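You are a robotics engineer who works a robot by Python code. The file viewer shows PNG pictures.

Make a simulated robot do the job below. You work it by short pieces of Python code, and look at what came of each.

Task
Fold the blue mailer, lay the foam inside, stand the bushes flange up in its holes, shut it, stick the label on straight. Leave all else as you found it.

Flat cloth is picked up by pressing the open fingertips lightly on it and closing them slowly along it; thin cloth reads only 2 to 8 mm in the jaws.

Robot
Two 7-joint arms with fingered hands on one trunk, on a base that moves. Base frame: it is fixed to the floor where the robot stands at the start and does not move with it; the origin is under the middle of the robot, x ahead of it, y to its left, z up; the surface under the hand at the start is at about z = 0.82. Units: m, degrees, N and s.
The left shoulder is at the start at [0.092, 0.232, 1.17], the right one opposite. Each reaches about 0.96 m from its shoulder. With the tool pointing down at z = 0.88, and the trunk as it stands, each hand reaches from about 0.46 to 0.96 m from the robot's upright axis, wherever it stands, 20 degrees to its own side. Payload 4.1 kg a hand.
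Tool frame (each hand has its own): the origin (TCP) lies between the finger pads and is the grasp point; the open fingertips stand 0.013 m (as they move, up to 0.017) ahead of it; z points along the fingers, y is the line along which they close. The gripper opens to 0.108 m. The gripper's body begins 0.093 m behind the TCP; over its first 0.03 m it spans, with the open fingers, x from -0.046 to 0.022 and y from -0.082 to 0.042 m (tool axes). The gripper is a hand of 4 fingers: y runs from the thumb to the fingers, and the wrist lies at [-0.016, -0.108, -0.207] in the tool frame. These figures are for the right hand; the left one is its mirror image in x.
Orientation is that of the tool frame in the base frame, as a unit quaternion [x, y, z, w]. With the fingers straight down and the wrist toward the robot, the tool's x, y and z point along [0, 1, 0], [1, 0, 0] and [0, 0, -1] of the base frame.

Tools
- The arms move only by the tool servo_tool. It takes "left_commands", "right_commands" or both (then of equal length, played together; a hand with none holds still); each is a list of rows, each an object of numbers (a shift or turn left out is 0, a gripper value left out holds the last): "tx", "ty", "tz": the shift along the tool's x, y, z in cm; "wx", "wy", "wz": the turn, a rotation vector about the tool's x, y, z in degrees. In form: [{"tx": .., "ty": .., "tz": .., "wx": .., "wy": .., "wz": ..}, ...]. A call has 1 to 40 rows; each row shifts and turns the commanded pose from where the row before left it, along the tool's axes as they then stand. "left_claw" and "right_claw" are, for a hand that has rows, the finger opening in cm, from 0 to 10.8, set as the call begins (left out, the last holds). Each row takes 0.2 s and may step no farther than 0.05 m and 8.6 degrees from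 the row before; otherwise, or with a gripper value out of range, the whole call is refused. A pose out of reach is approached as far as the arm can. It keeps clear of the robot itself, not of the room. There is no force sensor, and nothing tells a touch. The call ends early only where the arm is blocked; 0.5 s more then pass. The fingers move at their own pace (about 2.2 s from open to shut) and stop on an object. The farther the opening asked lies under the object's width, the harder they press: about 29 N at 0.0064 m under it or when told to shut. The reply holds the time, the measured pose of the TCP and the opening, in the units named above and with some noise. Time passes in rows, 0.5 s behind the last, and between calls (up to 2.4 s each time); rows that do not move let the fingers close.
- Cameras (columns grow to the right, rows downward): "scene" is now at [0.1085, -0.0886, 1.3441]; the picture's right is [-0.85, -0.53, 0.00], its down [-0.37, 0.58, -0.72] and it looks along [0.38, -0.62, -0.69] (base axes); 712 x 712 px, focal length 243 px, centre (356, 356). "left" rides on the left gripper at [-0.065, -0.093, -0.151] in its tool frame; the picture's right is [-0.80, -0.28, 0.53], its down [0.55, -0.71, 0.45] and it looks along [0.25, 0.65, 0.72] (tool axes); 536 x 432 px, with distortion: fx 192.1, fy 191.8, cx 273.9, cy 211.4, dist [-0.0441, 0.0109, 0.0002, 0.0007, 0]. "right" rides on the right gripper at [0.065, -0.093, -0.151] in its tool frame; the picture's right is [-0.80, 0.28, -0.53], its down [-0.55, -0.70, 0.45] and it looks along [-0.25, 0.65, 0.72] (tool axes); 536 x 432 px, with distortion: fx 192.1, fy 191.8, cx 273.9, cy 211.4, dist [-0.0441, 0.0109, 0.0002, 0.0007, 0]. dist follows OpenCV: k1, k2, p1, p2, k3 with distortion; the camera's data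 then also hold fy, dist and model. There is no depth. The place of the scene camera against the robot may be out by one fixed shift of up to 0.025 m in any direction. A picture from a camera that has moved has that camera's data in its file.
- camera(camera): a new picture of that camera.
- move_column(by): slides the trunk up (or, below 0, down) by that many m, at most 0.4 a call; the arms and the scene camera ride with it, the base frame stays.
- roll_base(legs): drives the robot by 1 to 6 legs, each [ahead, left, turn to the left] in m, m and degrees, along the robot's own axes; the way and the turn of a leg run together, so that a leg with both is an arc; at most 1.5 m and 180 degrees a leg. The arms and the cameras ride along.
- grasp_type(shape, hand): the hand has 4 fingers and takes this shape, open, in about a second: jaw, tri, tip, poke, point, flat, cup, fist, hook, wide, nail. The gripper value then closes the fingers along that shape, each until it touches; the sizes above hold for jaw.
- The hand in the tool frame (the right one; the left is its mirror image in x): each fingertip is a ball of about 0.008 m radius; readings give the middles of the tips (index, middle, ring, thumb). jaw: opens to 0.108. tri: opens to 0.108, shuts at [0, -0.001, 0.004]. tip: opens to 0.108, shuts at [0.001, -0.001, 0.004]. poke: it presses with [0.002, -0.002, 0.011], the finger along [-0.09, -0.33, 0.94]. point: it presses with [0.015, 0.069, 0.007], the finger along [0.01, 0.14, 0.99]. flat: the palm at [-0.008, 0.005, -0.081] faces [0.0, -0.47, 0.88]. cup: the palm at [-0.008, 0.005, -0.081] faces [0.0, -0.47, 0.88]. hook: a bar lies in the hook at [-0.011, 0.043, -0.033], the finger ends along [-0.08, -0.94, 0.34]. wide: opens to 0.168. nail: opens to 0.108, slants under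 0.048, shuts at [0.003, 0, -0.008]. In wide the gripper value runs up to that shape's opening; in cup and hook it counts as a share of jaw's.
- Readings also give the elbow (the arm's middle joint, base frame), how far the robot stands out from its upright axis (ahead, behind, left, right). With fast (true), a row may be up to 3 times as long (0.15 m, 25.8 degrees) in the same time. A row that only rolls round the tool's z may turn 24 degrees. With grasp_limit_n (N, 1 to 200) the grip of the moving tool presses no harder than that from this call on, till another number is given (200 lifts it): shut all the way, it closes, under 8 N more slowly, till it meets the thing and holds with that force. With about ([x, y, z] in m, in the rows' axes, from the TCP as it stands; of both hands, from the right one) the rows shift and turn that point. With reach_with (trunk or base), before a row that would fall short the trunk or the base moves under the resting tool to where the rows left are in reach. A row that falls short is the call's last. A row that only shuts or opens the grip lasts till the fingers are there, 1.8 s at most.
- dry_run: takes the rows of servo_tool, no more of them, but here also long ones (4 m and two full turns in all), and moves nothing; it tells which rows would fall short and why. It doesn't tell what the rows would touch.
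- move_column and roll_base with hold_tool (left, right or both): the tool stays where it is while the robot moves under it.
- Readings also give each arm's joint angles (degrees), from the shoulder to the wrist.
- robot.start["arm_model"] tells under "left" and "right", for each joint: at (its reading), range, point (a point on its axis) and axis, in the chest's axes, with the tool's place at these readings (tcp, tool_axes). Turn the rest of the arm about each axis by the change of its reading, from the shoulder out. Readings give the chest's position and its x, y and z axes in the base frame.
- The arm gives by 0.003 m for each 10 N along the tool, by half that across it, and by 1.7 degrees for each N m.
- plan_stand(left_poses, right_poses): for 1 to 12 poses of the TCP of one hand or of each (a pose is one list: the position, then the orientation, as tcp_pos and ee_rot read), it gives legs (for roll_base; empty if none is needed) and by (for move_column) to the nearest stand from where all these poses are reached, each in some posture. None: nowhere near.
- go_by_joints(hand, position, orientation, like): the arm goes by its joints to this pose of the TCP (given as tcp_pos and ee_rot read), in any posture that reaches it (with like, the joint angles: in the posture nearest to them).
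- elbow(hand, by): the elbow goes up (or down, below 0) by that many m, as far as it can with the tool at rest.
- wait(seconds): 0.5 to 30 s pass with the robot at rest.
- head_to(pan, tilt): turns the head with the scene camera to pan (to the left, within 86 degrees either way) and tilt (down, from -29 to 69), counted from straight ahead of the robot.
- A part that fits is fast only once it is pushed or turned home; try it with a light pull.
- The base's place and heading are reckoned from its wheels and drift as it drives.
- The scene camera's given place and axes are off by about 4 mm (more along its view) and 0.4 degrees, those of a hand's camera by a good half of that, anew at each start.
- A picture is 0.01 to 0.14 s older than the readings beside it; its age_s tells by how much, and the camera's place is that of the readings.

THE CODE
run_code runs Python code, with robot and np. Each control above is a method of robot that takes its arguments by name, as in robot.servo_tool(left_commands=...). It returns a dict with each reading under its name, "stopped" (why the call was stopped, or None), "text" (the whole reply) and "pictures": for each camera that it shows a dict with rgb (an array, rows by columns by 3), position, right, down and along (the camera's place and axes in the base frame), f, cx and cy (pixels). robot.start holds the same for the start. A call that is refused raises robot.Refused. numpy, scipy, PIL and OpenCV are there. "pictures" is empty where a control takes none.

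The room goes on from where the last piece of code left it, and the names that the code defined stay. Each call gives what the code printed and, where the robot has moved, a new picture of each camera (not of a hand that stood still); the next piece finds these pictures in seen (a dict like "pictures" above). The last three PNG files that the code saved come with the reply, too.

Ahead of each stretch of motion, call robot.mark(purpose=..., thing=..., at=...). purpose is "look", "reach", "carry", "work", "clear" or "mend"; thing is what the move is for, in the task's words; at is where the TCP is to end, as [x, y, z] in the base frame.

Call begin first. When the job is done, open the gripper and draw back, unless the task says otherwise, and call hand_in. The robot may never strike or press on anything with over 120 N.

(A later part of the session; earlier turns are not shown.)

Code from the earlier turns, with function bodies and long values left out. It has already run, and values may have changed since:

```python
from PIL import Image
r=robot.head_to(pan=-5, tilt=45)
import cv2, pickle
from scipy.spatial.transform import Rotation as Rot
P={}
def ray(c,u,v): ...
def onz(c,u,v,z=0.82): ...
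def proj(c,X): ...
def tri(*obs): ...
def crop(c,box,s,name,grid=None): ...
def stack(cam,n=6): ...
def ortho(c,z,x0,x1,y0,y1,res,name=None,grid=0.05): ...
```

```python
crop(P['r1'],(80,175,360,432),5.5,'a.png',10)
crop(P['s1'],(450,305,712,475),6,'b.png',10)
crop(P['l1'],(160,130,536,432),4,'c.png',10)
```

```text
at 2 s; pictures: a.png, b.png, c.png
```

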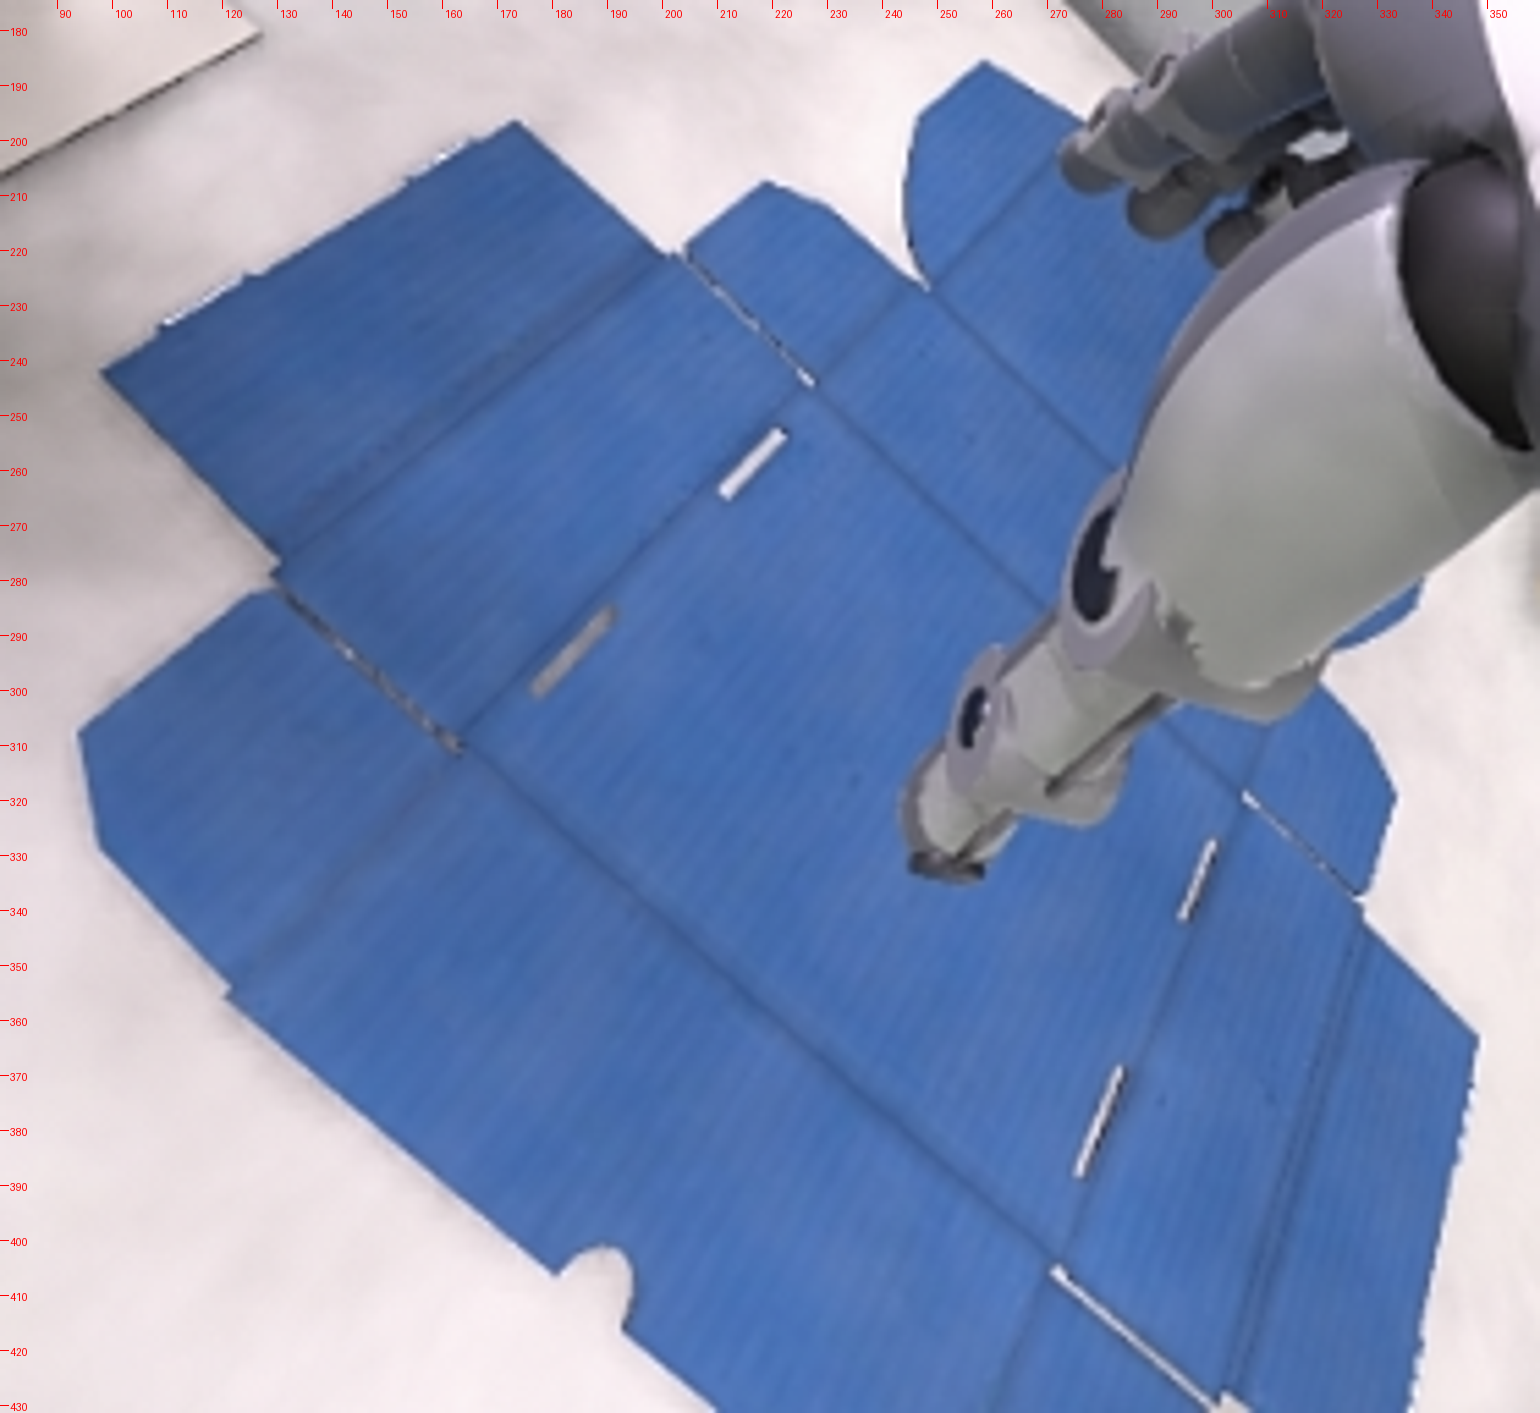

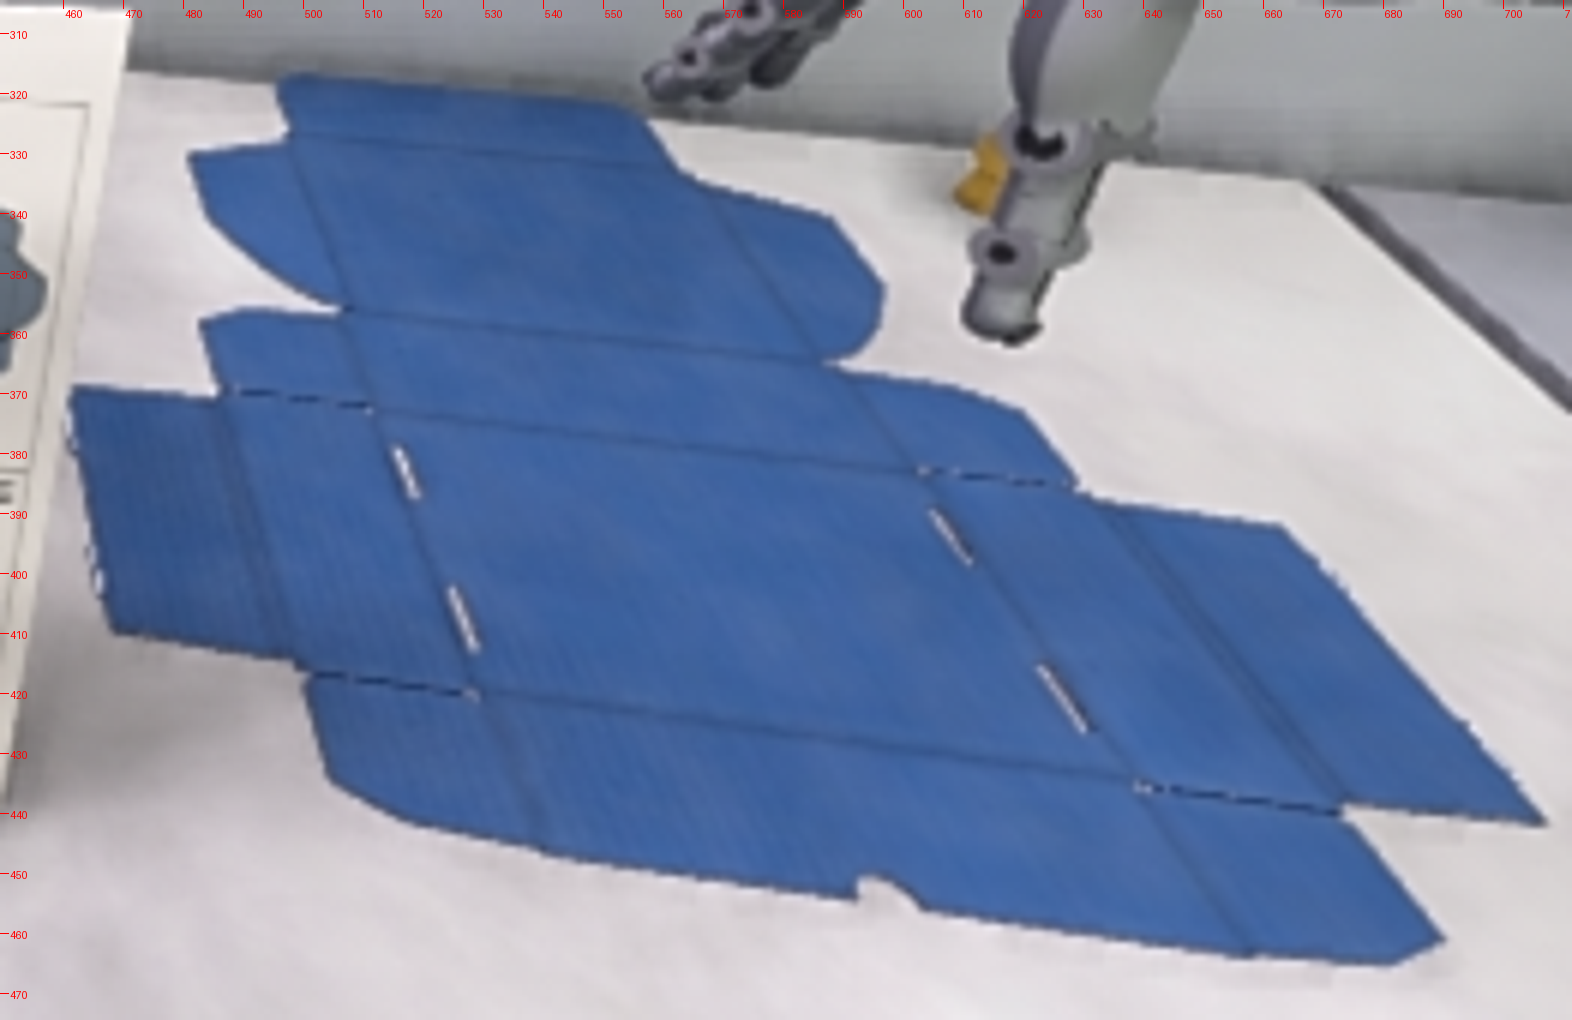

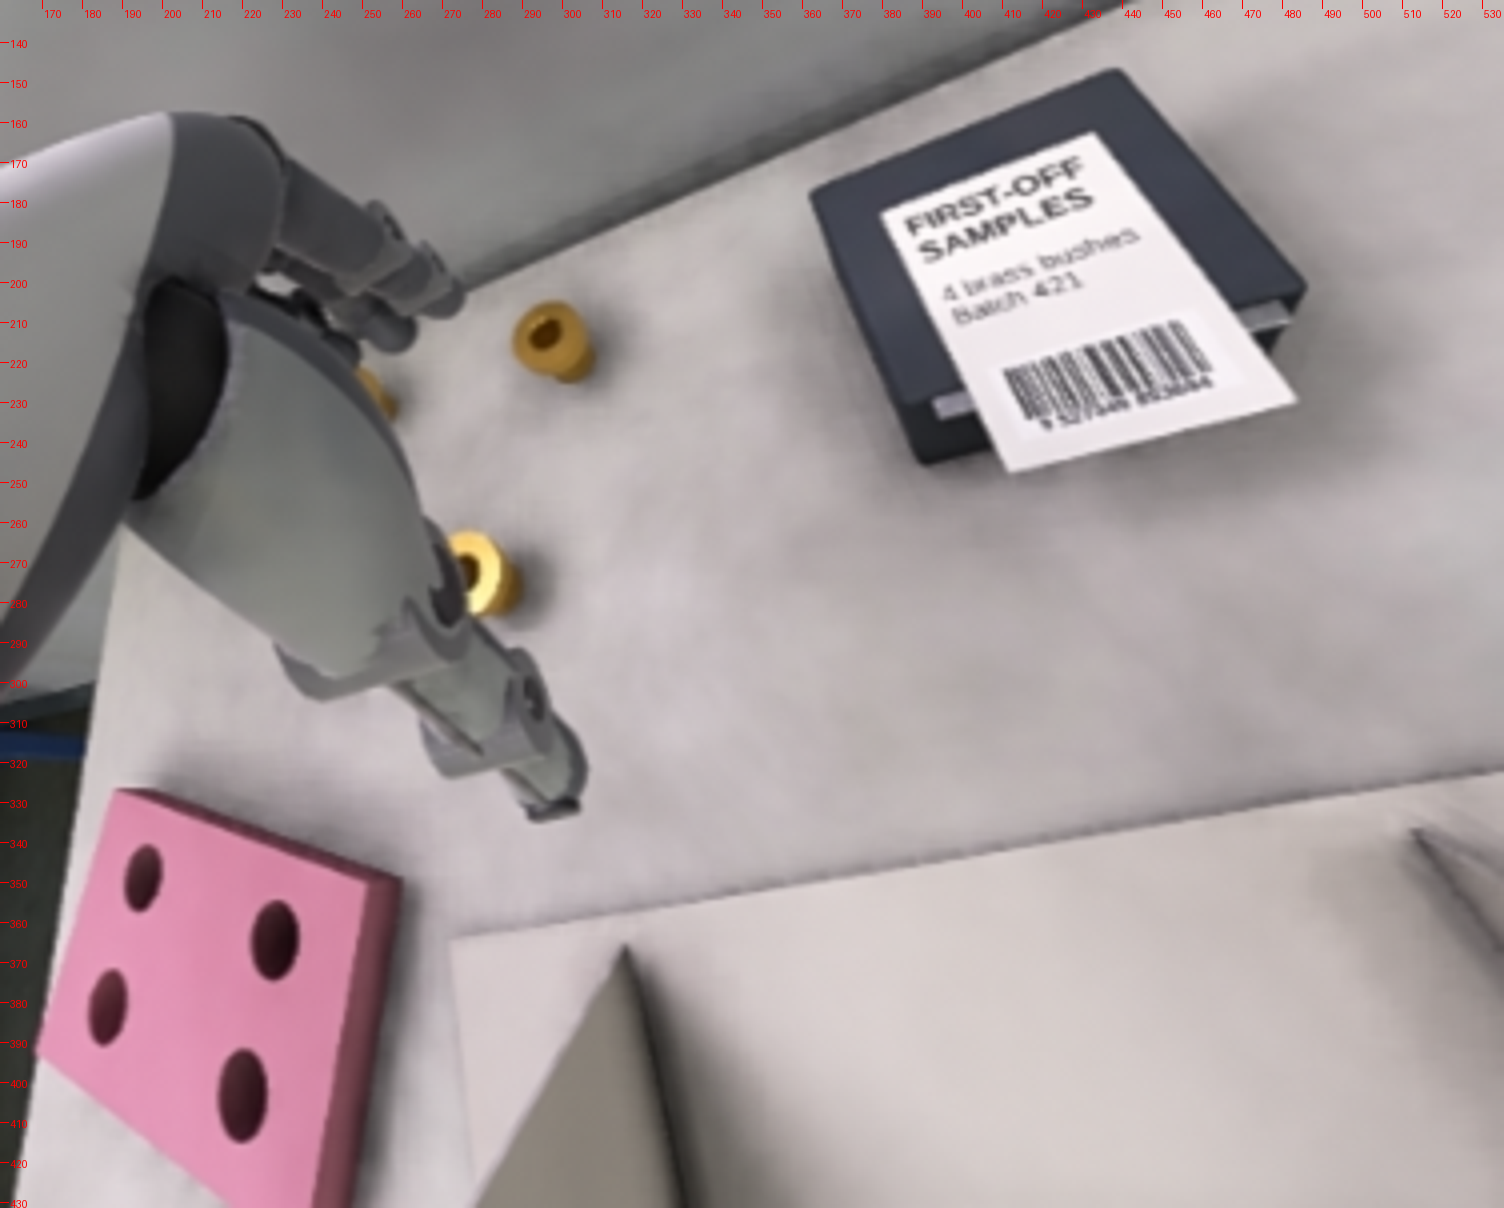

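```python
from scipy.optimize import least_squares
def cv_(box,s): return lambda x,y:(box[0]+x/s-.5,box[1]+y/s-.5)
a=cv_((80,175),5.5);b=cv_((450,305),6);c0=cv_((240,260),7);l=cv_((160,130),4);r3=cv_((0,0),3)
OBS={
'Lin_b':{'r1':a(517,121),'s1':b(72,386),'s0':c0(175,781)},
'Lin_f':{'r1':a(101,372),'s1':b(112,633),'s0':c0(359,976)},
'Lout_f':{'r1':a(271,575),'s1':b(296,668),'s0':c0(522,880)},
'LFe1':{'r1':a(79,733),'s1':b(329,778),'s0':c0(603,957)},
'LFe2':{'r1':a(100,848),'s1':b(408,822),'s0':c0(675,938)},
'Fw_L':{'r1':a(223,997),'s1':b(543,853)},
'nL':{'r1':a(556,1275),'s1':b(857,900),'s0':c0(943,750)},
'nR':{'r1':a(622,1327),'s1':b(921,909),'s0':c0(984,724)},
'LBe1':{'r1':a(767,181),'s1':b(199,322),'s0':c0(260,635)},
'LBe2':{'r1':a(829,204),'s1':b(246,308),'s0':c0(290,600)},
'dL1':{'r1':a(985,60),'s1':b(187,155),'s0':c0(154,486)},
'dL2':{'r1':a(918,115),'s1':b(208,217),'s0':c0(210,534)},
'sLB':{'r1':a(752,463),'s1':b(407,472),'s0':c0(500,653)},
'sLF':{'r1':a(574,651),'s1':b(464,619),'s0':c0(612,746)},
'sRB':{'r1':a(1198,880),'s1':b(951,536),'s0':c0(853,452)},
'sRF':{'r1':a(1100,1122),'s1':b(1064,697),'s0':c0(965,520)},
'Rin_b':{'r1':a(1479,1038),'s1':b(1283,525),'s0':c0(998,324)},
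'RBe1':{'r1':a(1397,797),'s1':b(1023,410),'s0':c0(836,334)},
'lidL':{'r1':a(928,290),'s1':b(340,308),'s0':c0(372,547)},
'lab_TL':{'l1':l(880,213),'r1':r3(514,237)},
'lab_TR':{'l1':l(1094,131),'r1':r3(583,310)},
'lab_BR':{'l1':l(1298,401),'r1':r3(443,339)},
'lab_BL':{'l1':l(1009,472),'r1':r3(359,251)},
'd_BL':{'l1':l(810,193),'r1':r3(521,218)},
'd_BR':{'l1':l(1117,68),'r1':r3(626,327)},
'd_FR':{'l1':l(1307,287),'r1':r3(510,351)},
'd_botFL':{'l1':l(921,464),'r1':r3(389,315)},
'gus':{'l1':l(1413,829),'r1':r3(254,456)},
'bushA':{'l1':l(545,334),'r1':r3(395,131)},
}
for k in OBS:
    X,e=tri(*[(P[c],*uv) for c,uv in OBS[k].items()]);print(k,X,e)
crop(P['s1'],(195,325,285,400),12,'a.png',10)
from PIL import ImageDraw
def tipsW(r,h):
    R=Rot.from_quat(r[h+'_ee_rot']).as_matrix();return np.array(r[h+'_tcp_pos'])+np.array(r[h+'_fingertips'])@R.T
print(proj(P['s1'],tipsW(r,'right')),proj(P['s1'],tipsW(r,'left')),proj(P['s0'],tipsW(robot.start,'right')),proj(P['r1'],tipsW(r,'right')))
```

```text
Lin_b [ 0.5896 -0.3573  0.8188] [2.5, 1.5, 1.1]
Lin_f [ 0.4524 -0.3209  0.822 ] [5.0, 3.3, 1.6]
Lout_f [ 0.4285 -0.3891  0.8229] [6.8, 4.4, 1.6]
LFe1 [ 0.3804 -0.3771  0.8234] [8.3, 5.2, 1.1]
LFe2 [ 0.3618 -0.3978  0.8241] [8.5, 5.4, 1.3]
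Fw_L [ 0.3448 -0.4403  0.8213] [9.0, 5.9]
nL [ 0.3203 -0.5394  0.8278] [11.3, 6.2, 1.3]
nR [ 0.3145 -0.5608  0.8276] [10.6, 7.2, 0.8]
LBe1 [ 0.6326 -0.4452  0.8111] [2.3, 1.9, 1.4]
LBe2 [ 0.6394 -0.4721  0.8112] [2.1, 1.6, 0.9]
dL1 [ 0.7707 -0.5039  0.8049] [0.9, 1.1, 1.0]
dL2 [ 0.7108 -0.4871  0.8096] [1.6, 1.5, 1.2]
sLB [ 0.5261 -0.4937  0.8151] [4.6, 2.9, 1.3]
sLF [ 0.4458 -0.4714  0.8193] [6.2, 4.1, 1.0]
sRB [ 0.4659 -0.7074  0.8224] [6.8, 5.2, 0.8]
sRF [ 0.387  -0.6812  0.8293] [8.6, 6.2, 0.8]
Rin_b [ 0.452  -0.8382  0.8363] [7.2, 6.2, 0.7]
RBe1 [ 0.5307 -0.8     0.8228] [6.6, 4.8, 1.2]
lidL [ 0.6397 -0.5286  0.8028] [3.8, 2.5, 1.2]
lab_TL [ 0.7886 -0.1975  0.8993] [0.1, 0.0]
lab_TR [ 0.7678 -0.2702  0.8997] [0.6, 0.4]
lab_BR [ 0.6588 -0.2405  0.8984] [0.4, 0.3]
lab_BL [ 0.6794 -0.1682  0.898 ] [0.1, 0.1]
d_BL [ 0.8173 -0.1838  0.8975] [0.2, 0.1]
d_BR [ 0.7878 -0.2964  0.8964] [0.4, 0.2]
d_FR [ 0.6851 -0.2679  0.8986] [0.4, 0.3]
d_botFL [ 0.7166 -0.1569  0.8276] [0.1, 0.0]
gus [ 0.5613 -0.1992  0.8266] [0.0, 0.1]
bushA [ 0.8633 -0.0426  0.8596] [0.0, 0.0]
[[573.9708 319.5808]
 [581.8438 318.5471]
 [591.6102 316.8144]
 [634.7166 360.3841]] [[351.8644 275.1165]
 [344.9076 275.6068]
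 [338.1824 274.3545]
 [349.6082 299.9022]] [[303.0543 290.3719]
 [307.301  287.1539]
 [311.8144 283.0828]
 [346.2319 299.9045]] [[279.3187 204.9244]
 [292.2687 212.6517]
 [305.5253 219.9049]
 [256.1325 323.002 ]]
at 2 s; pictures: a.png
```

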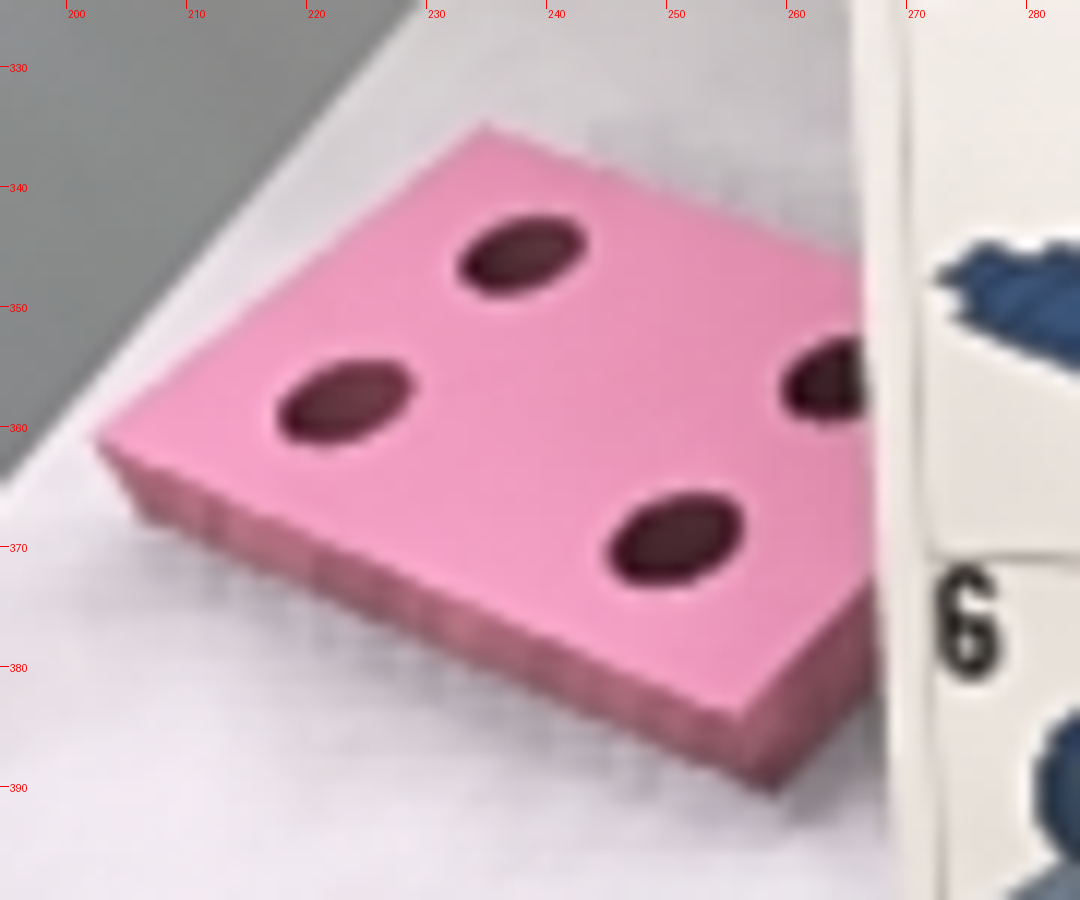

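```python
f_=cv_((195,325),12)
OBS.update({'h1':{'l1':l(143,878),'s1':f_(522,255)},'h2':{'l1':l(108,1007),'s1':f_(345,401)},'h3':{'l1':l(243,1095),'s1':f_(675,539)},
'fBL':{'l1':l(114,789),'s1':f_(486,120)},'fFL':{'l1':l(35,1052),'s1':f_(93,437)}})
def adj(c,sh=np.zeros(3),rv=np.zeros(3),shc=np.zeros(3)):
    M=np.stack([c['right'],c['down'],c['along']],1)
    M2=M@Rot.from_rotvec(rv).as_matrix()
    d=dict(c);d['position']=c['position']+sh+M@shc;d['right'],d['down'],d['along']=M2.T
    return d
keys=list(OBS);X0=np.array([tri(*[(P[c],*uv) for c,uv in OBS[k].items()])[0] for k in keys])
def cams(p):
    return {'s0':adj(P['s0'],p[:3],p[3:6],p[6:9]),'s1':adj(P['s1'],p[:3],p[3:6],p[6:9]),'r1':adj(P['r1'],np.zeros(3),p[9:12],p[12:15]),'l1':adj(P['l1'],np.zeros(3),p[15:18],p[18:21])}
thumbW=tipsW(r,'right')[3]
def res(p):
    C=cams(p);X=p[21:].reshape(-1,3);o=[]
    for k,x in zip(keys,X):
        for c,uv in OBS[k].items(): o+=list((proj(C[c],x)[0]-uv)/0.4)
    o+=list(p[:3]/0.015)+list(p[3:6]/0.005)+list(p[6:9]/0.003)+list(p[9:12]/0.003)+list(p[12:15]/0.0015)+list(p[15:18]/0.003)+list(p[18:21]/0.0015)
    z=[X[keys.index(k)][2] for k in['sLB','sLF','sRB','sRF']];o+=list((z-np.mean(z))/0.0005)
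    return np.array(o)
s=least_squares(res,np.r_[np.zeros(21),X0.ravel()],loss='soft_l1')
p=s.x;print(p[:21].reshape(-1,3));C=cams(p)
XW=dict(zip(keys,p[21:].reshape(-1,3)))
for k in keys: print(k,XW[k],[round(float(np.linalg.norm(proj(C[c],XW[k])[0]-uv)),1) for c,uv in OBS[k].items()])
print(proj(C['s1'],tipsW(r,'right')),proj(C['s1'],tipsW(r,'left')))
CAL=p[:21].copy()
```

```text
[[-0.0088 -0.0022  0.0099]
 [-0.0004  0.0017  0.0019]
 [ 0.004   0.0032 -0.0081]
 [ 0.0002 -0.0003 -0.0016]
 [ 0.0006 -0.0003 -0.0005]
 [ 0.0001 -0.0002  0.0007]
 [ 0.0003  0.0005  0.0007]]
Lin_b [ 0.5779 -0.3614  0.8291] [0.1, 0.7, 0.5]
Lin_f [ 0.4439 -0.3262  0.8276] [0.2, 0.3, 0.1]
Lout_f [ 0.4191 -0.3942  0.829 ] [0.3, 0.6, 0.3]
LFe1 [ 0.3715 -0.3825  0.827 ] [0.1, 0.8, 0.3]
LFe2 [ 0.3532 -0.4032  0.8277] [0.1, 0.2, 0.7]
Fw_L [ 0.3368 -0.4457  0.8282] [0.1, 0.1]
nL [ 0.3105 -0.5481  0.8282] [0.0, 0.3, 0.5]
nR [ 0.3052 -0.5695  0.8272] [0.2, 0.1, 0.7]
LBe1 [ 0.6157 -0.4461  0.8271] [0.1, 0.3, 0.2]
LBe2 [ 0.6208 -0.4717  0.8291] [0.2, 0.3, 0.3]
dL1 [ 0.7441 -0.4999  0.8273] [0.2, 0.2, 0.1]
dL2 [ 0.688  -0.4848  0.8299] [0.0, 0.1, 0.2]
sLB [ 0.5126 -0.4952  0.8282] [0.1, 0.1, 0.2]
sLF [ 0.4354 -0.4753  0.8282] [0.0, 0.1, 0.3]
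sRB [ 0.4561 -0.7132  0.8282] [0.0, 0.1, 0.1]
sRF [ 0.3787 -0.6936  0.8282] [0.1, 0.1, 0.1]
Rin_b [ 0.4484 -0.8647  0.8278] [0.1, 0.2, 0.2]
RBe1 [ 0.5209 -0.8075  0.8281] [0.3, 0.0, 0.6]
lidL [ 0.6189 -0.5247  0.8234] [1.2, 0.5, 0.2]
lab_TL [ 0.7882 -0.197   0.8993] [0.1, 0.1]
lab_TR [ 0.7677 -0.2698  0.8998] [0.2, 0.3]
lab_BR [ 0.6589 -0.24    0.8984] [0.1, 0.2]
lab_BL [ 0.6792 -0.1677  0.898 ] [0.1, 0.2]
d_BL [ 0.8168 -0.1834  0.8977] [0.0, 0.0]
d_BR [ 0.7877 -0.2959  0.8963] [0.0, 0.0]
d_FR [ 0.6852 -0.2674  0.8985] [0.1, 0.1]
d_botFL [ 0.7164 -0.1565  0.8276] [0.0, 0.0]
gus [ 0.5614 -0.1987  0.8261] [0.1, 0.1]
bushA [ 0.8623 -0.0426  0.8601] [0.0, 0.0]
h1 [0.7046 0.2881 0.8589] [0.0, 0.0]
h2 [0.6558 0.3172 0.8588] [0.1, 0.1]
h3 [0.604  0.2298 0.8581] [0.1, 0.1]
fBL [0.7566 0.3092 0.8605] [0.1, 0.1]
fFL [0.6501 0.3737 0.8591] [0.2, 0.3]
[[561.2429 319.5247]
 [568.8344 318.5191]
 [578.1129 316.845 ]
 [616.605  358.2864]] [[348.8786 276.7346]
 [342.1393 277.2205]
 [335.6097 276.028 ]
 [346.3756 300.8883]]
at 2 s; pictures: none, as the robot has not moved
```

```python
def cal(c,name):
    p=CAL
    if name=='scene': return adj(c,p[:3],p[3:6],p[6:9])
    if name=='right': return adj(c,np.zeros(3),p[9:12],p[12:15])
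    return adj(c,np.zeros(3),p[15:18],p[18:21])
def Rz(d): return Rot.from_euler('z',d,degrees=True).as_matrix()
class Fr:
    def __init__(s,x,y,z,yaw): s.o=np.array([x,y,z],float);s.yaw=yaw;s.R=Rz(yaw)
    def w(s,p): return np.asarray(p,float)@s.R.T+s.o
    def l(s,p): return (np.asarray(p,float)-s.o)@s.R
B=Fr(0.4457,-0.5943,0.826,-14.5)
def orthoF(c,F,z,x0,x1,y0,y1,res,name=None,grid=0.05):
    xs=np.arange(x1,x0,-res);ys=np.arange(y1,y0,-res)
    X,Y=np.meshgrid(xs,ys,indexing='ij')
    pts=F.w(np.stack([X.ravel(),Y.ravel(),np.full(X.size,z)],1))
    uv=proj(c,pts);uv[((pts-c['position'])@c['along'])<0.02]=-1
    uv=uv.reshape(X.shape+(2,)).astype(np.float32)
    im=Image.fromarray(cv2.remap(c['rgb'],uv[...,0],uv[...,1],cv2.INTER_CUBIC))
    if grid:
        d=ImageDraw.Draw(im)
        for x in np.arange(np.ceil(x0/grid)*grid,x1,grid):
            d.text((2,(x1-x)/res-5),f'{x:.2f}',fill=(255,0,0))
            for y in np.arange(np.ceil(y0/grid)*grid,y1,grid):
                u,v=(y1-y)/res,(x1-x)/res
                d.line([(u-3,v),(u+3,v)],fill=(255,0,0));d.line([(u,v-3),(u,v+3)],fill=(255,0,0))
        for y in np.arange(np.ceil(y0/grid)*grid,y1,grid): d.text(((y1-y)/res-12,2),f'{y:.2f}',fill=(255,0,0))
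    if name: im.save(name)
    return im
orthoF(C['r1'],B,0.002,-0.2,0.2,-0.3,0.3,0.0004,'a.png',0.02)
orthoF(C['s0'],B,0.002,-0.32,0.42,-0.45,0.4,0.0006,'b.png',0.05)
orthoF(C['s1'],B,0.0,-0.4,0.45,-0.45,1.1,0.001,'c.png',0.05)
for k in keys: print(k,B.l(XW[k]))
```

```text
Lin_b [0.0696 0.2586 0.0031]
Lin_f [-0.0688  0.2591  0.0016]
Lout_f [-0.0758  0.187   0.003 ]
LFe1 [-0.1249  0.1864  0.001 ]
LFe2 [-0.1374  0.1619  0.0017]
Fw_L [-0.1426  0.1166  0.0022]
nL [-0.1424  0.0108  0.0022]
nR [-0.1422 -0.0112  0.0012]
LBe1 [0.1274 0.1861 0.0011]
LBe2 [0.1388 0.1626 0.0031]
dL1 [0.2653 0.1661 0.0013]
dL2 [0.2072 0.1667 0.0039]
sLB [0.0399 0.1127 0.0022]
sLF [-0.0398  0.1126  0.0022]
sRB [ 0.0398 -0.1125  0.0022]
sRF [-0.04   -0.1129  0.0022]
Rin_b [ 0.0703 -0.2611  0.0018]
RBe1 [ 0.1262 -0.1875  0.0021]
lidL [ 0.1503  0.1108 -0.0026]
lab_TL [0.2321 0.4704 0.0733]
lab_TR [0.2305 0.3948 0.0738]
lab_BR [0.1177 0.3964 0.0724]
lab_BL [0.1193 0.4715 0.072 ]
d_BL [0.2564 0.4907 0.0717]
d_BR [0.2564 0.3745 0.0703]
d_FR [0.15   0.3765 0.0725]
d_botFL [0.1525 0.4916 0.0016]
gus [0.0129 0.412  0.0001]
bushA [0.2652 0.6384 0.0341]
h1 [0.0297 0.9191 0.0329]
h2 [-0.0249  0.9351  0.0328]
h3 [-0.0531  0.8374  0.0321]
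fBL [0.0748 0.9525 0.0345]
fFL [-0.0444  0.9883  0.0331]
at 2 s; pictures: a.png, b.png, c.png
```

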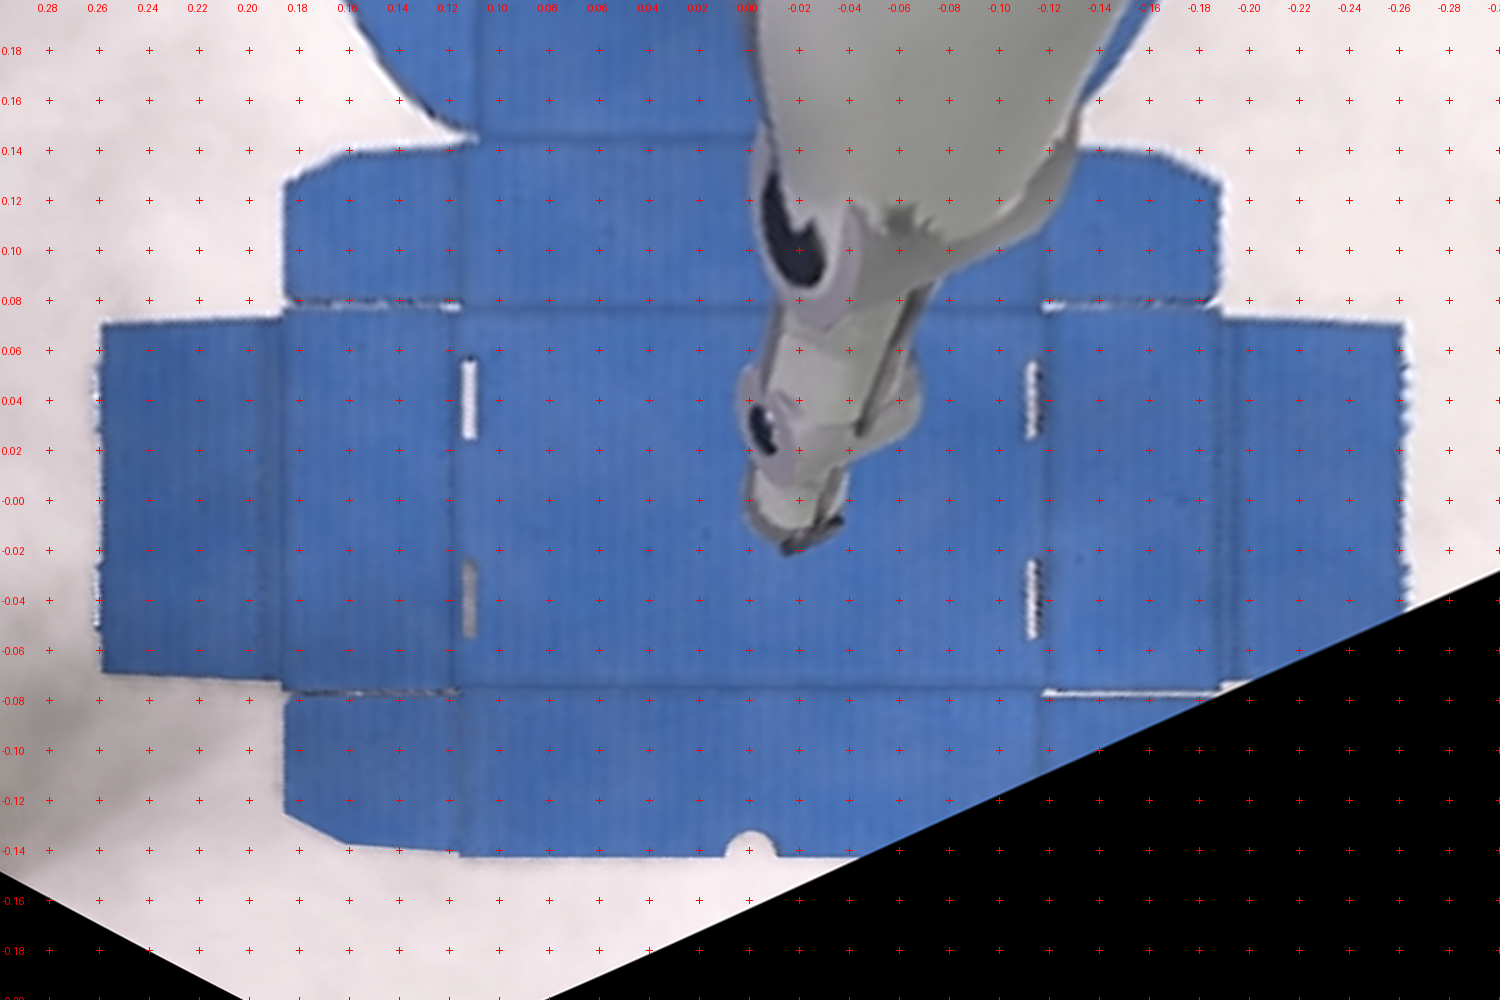

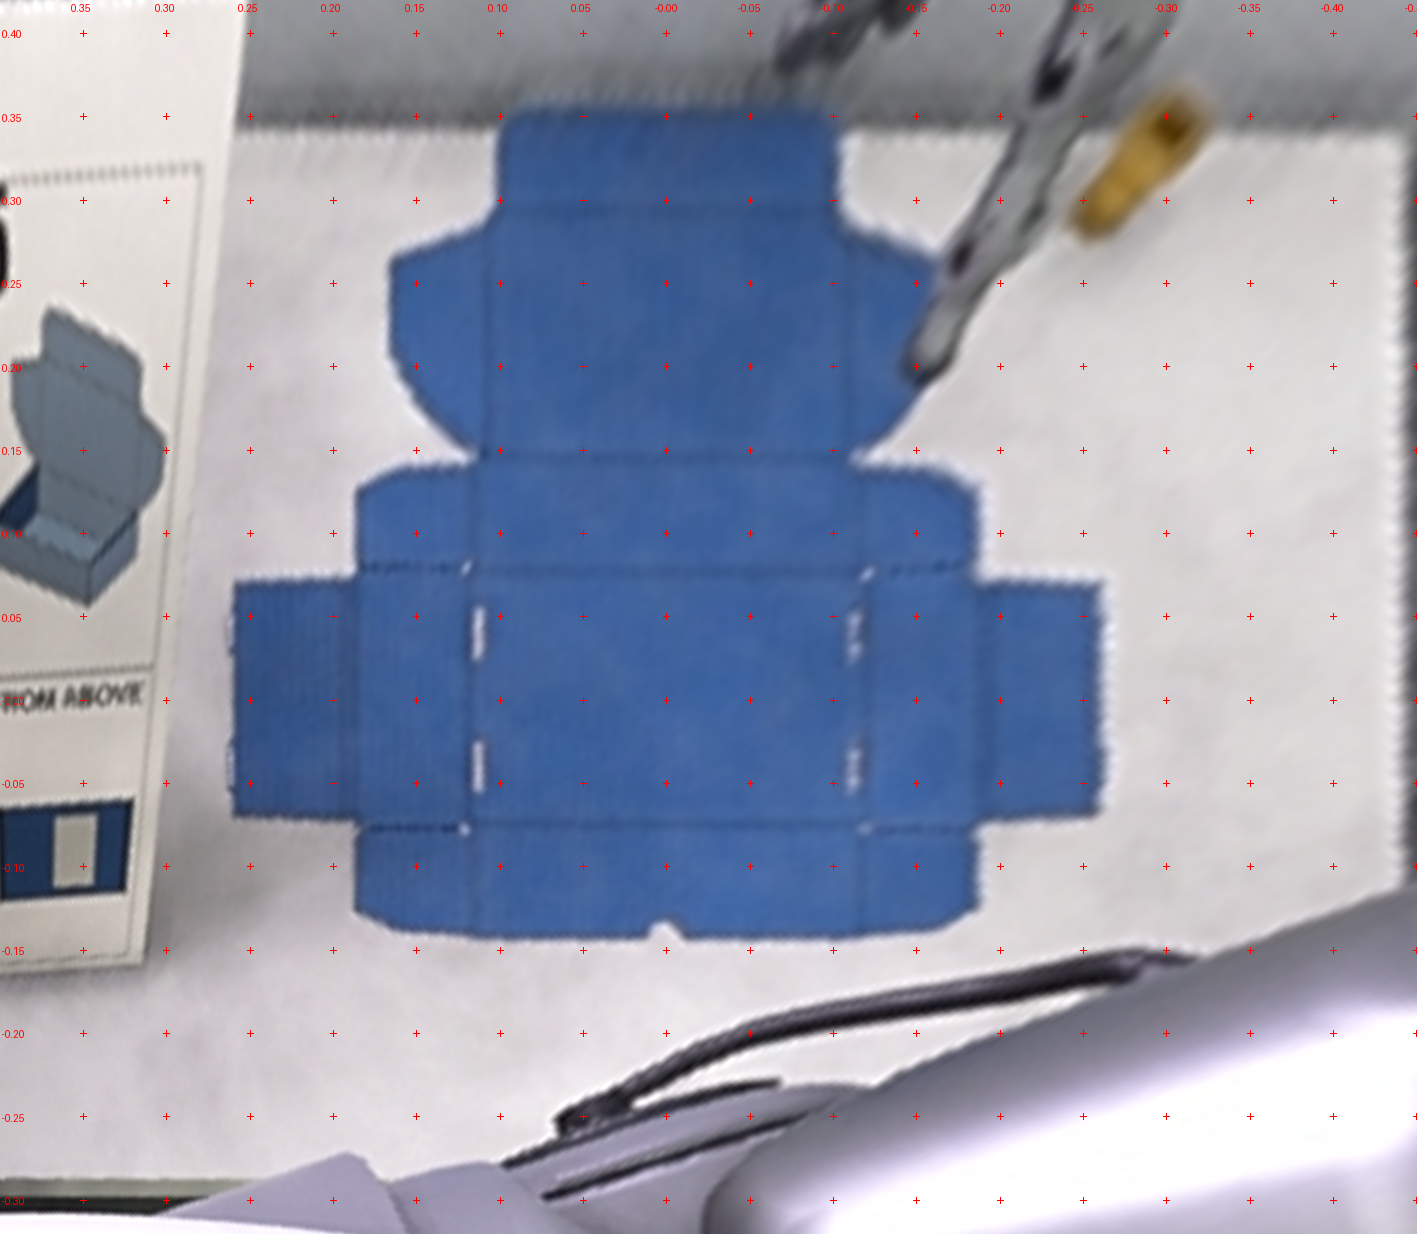

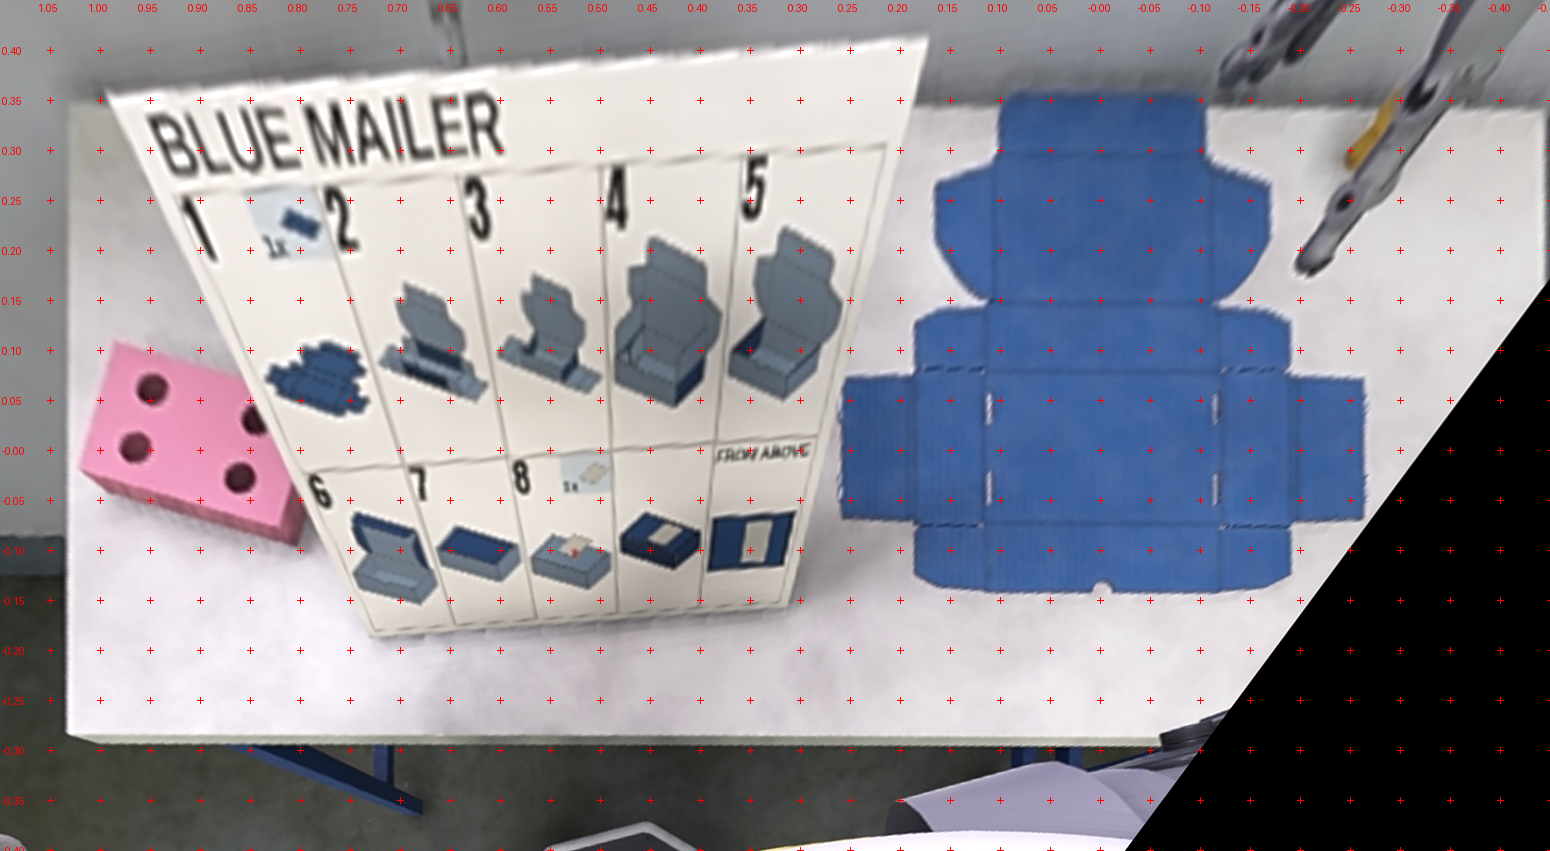

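```python
k1=cv_((255,285),6.5);k0=cv_((0,300),4)
# card plane from bottom edge and top corners
cBR=B.l(onz(C['s1'],*k1(1270,1005),0.826));cBL=B.l(onz(C['s1'],*k1(108,915),0.826))
X,e=tri((C['s1'],*k1(1409,142)),(C['s0'],*k0(879,77)));print('card',cBR,cBL,B.l(X),e)
print('leg',B.l(onz(C['s1'],259,514,0)),B.l(onz(C['s1'],600,540,0)),B.l(onz(C['s1'],635,545,0)),B.l(onz(C['s0'],120,700,0.5)))
print('robot',B.l([0,0,0]))
print('basefront',onz(C['s1'],350,546,0.25),onz(C['s1'],350,546,0.15))
print('wall foot',B.l(onz(C['s1'],150,386,0)),B.l(onz(C['s1'],120,382,0)))
print('bushD',B.l(onz(C['s0'],*c0(737,138),0.86)))
print('bushB',B.l(onz(C['l1'],*l(466,573),0.86)),'bushC',B.l(onz(C['r1'],*r3(283,5),0.86)))
crop(P['s1'],(40,330,300,560),5,'a.png',10)
crop(P['s1'],(270,500,712,600),3.5,'b.png',10)
crop(P['s0'],(270,150,480,330),6,'c.png',10)
```

```text
card [-0.1551  0.312   0.    ] [-0.1874  0.7301  0.    ] [-0.0099  0.3253  0.2609] [0.1, 0.1]
leg [-0.2384  0.9869 -0.826 ] [-0.0876 -0.5653 -0.826 ] [-0.0824 -0.7085 -0.826 ] [-0.2268  0.8401 -0.326 ]
robot [-0.5803  0.4638 -0.826 ]
basefront [ 0.2708 -0.0055  0.25  ] [ 0.2829 -0.0045  0.15  ]
wall foot [ 0.3633  2.0791 -0.826 ] [ 0.3611  2.3172 -0.826 ]
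bushD [ 0.297  -0.2631  0.034 ]
bushB [0.1474 0.7012 0.034 ] bushC [0.2755 0.7753 0.034 ]
at 2 s; pictures: a.png, b.png, c.png
```

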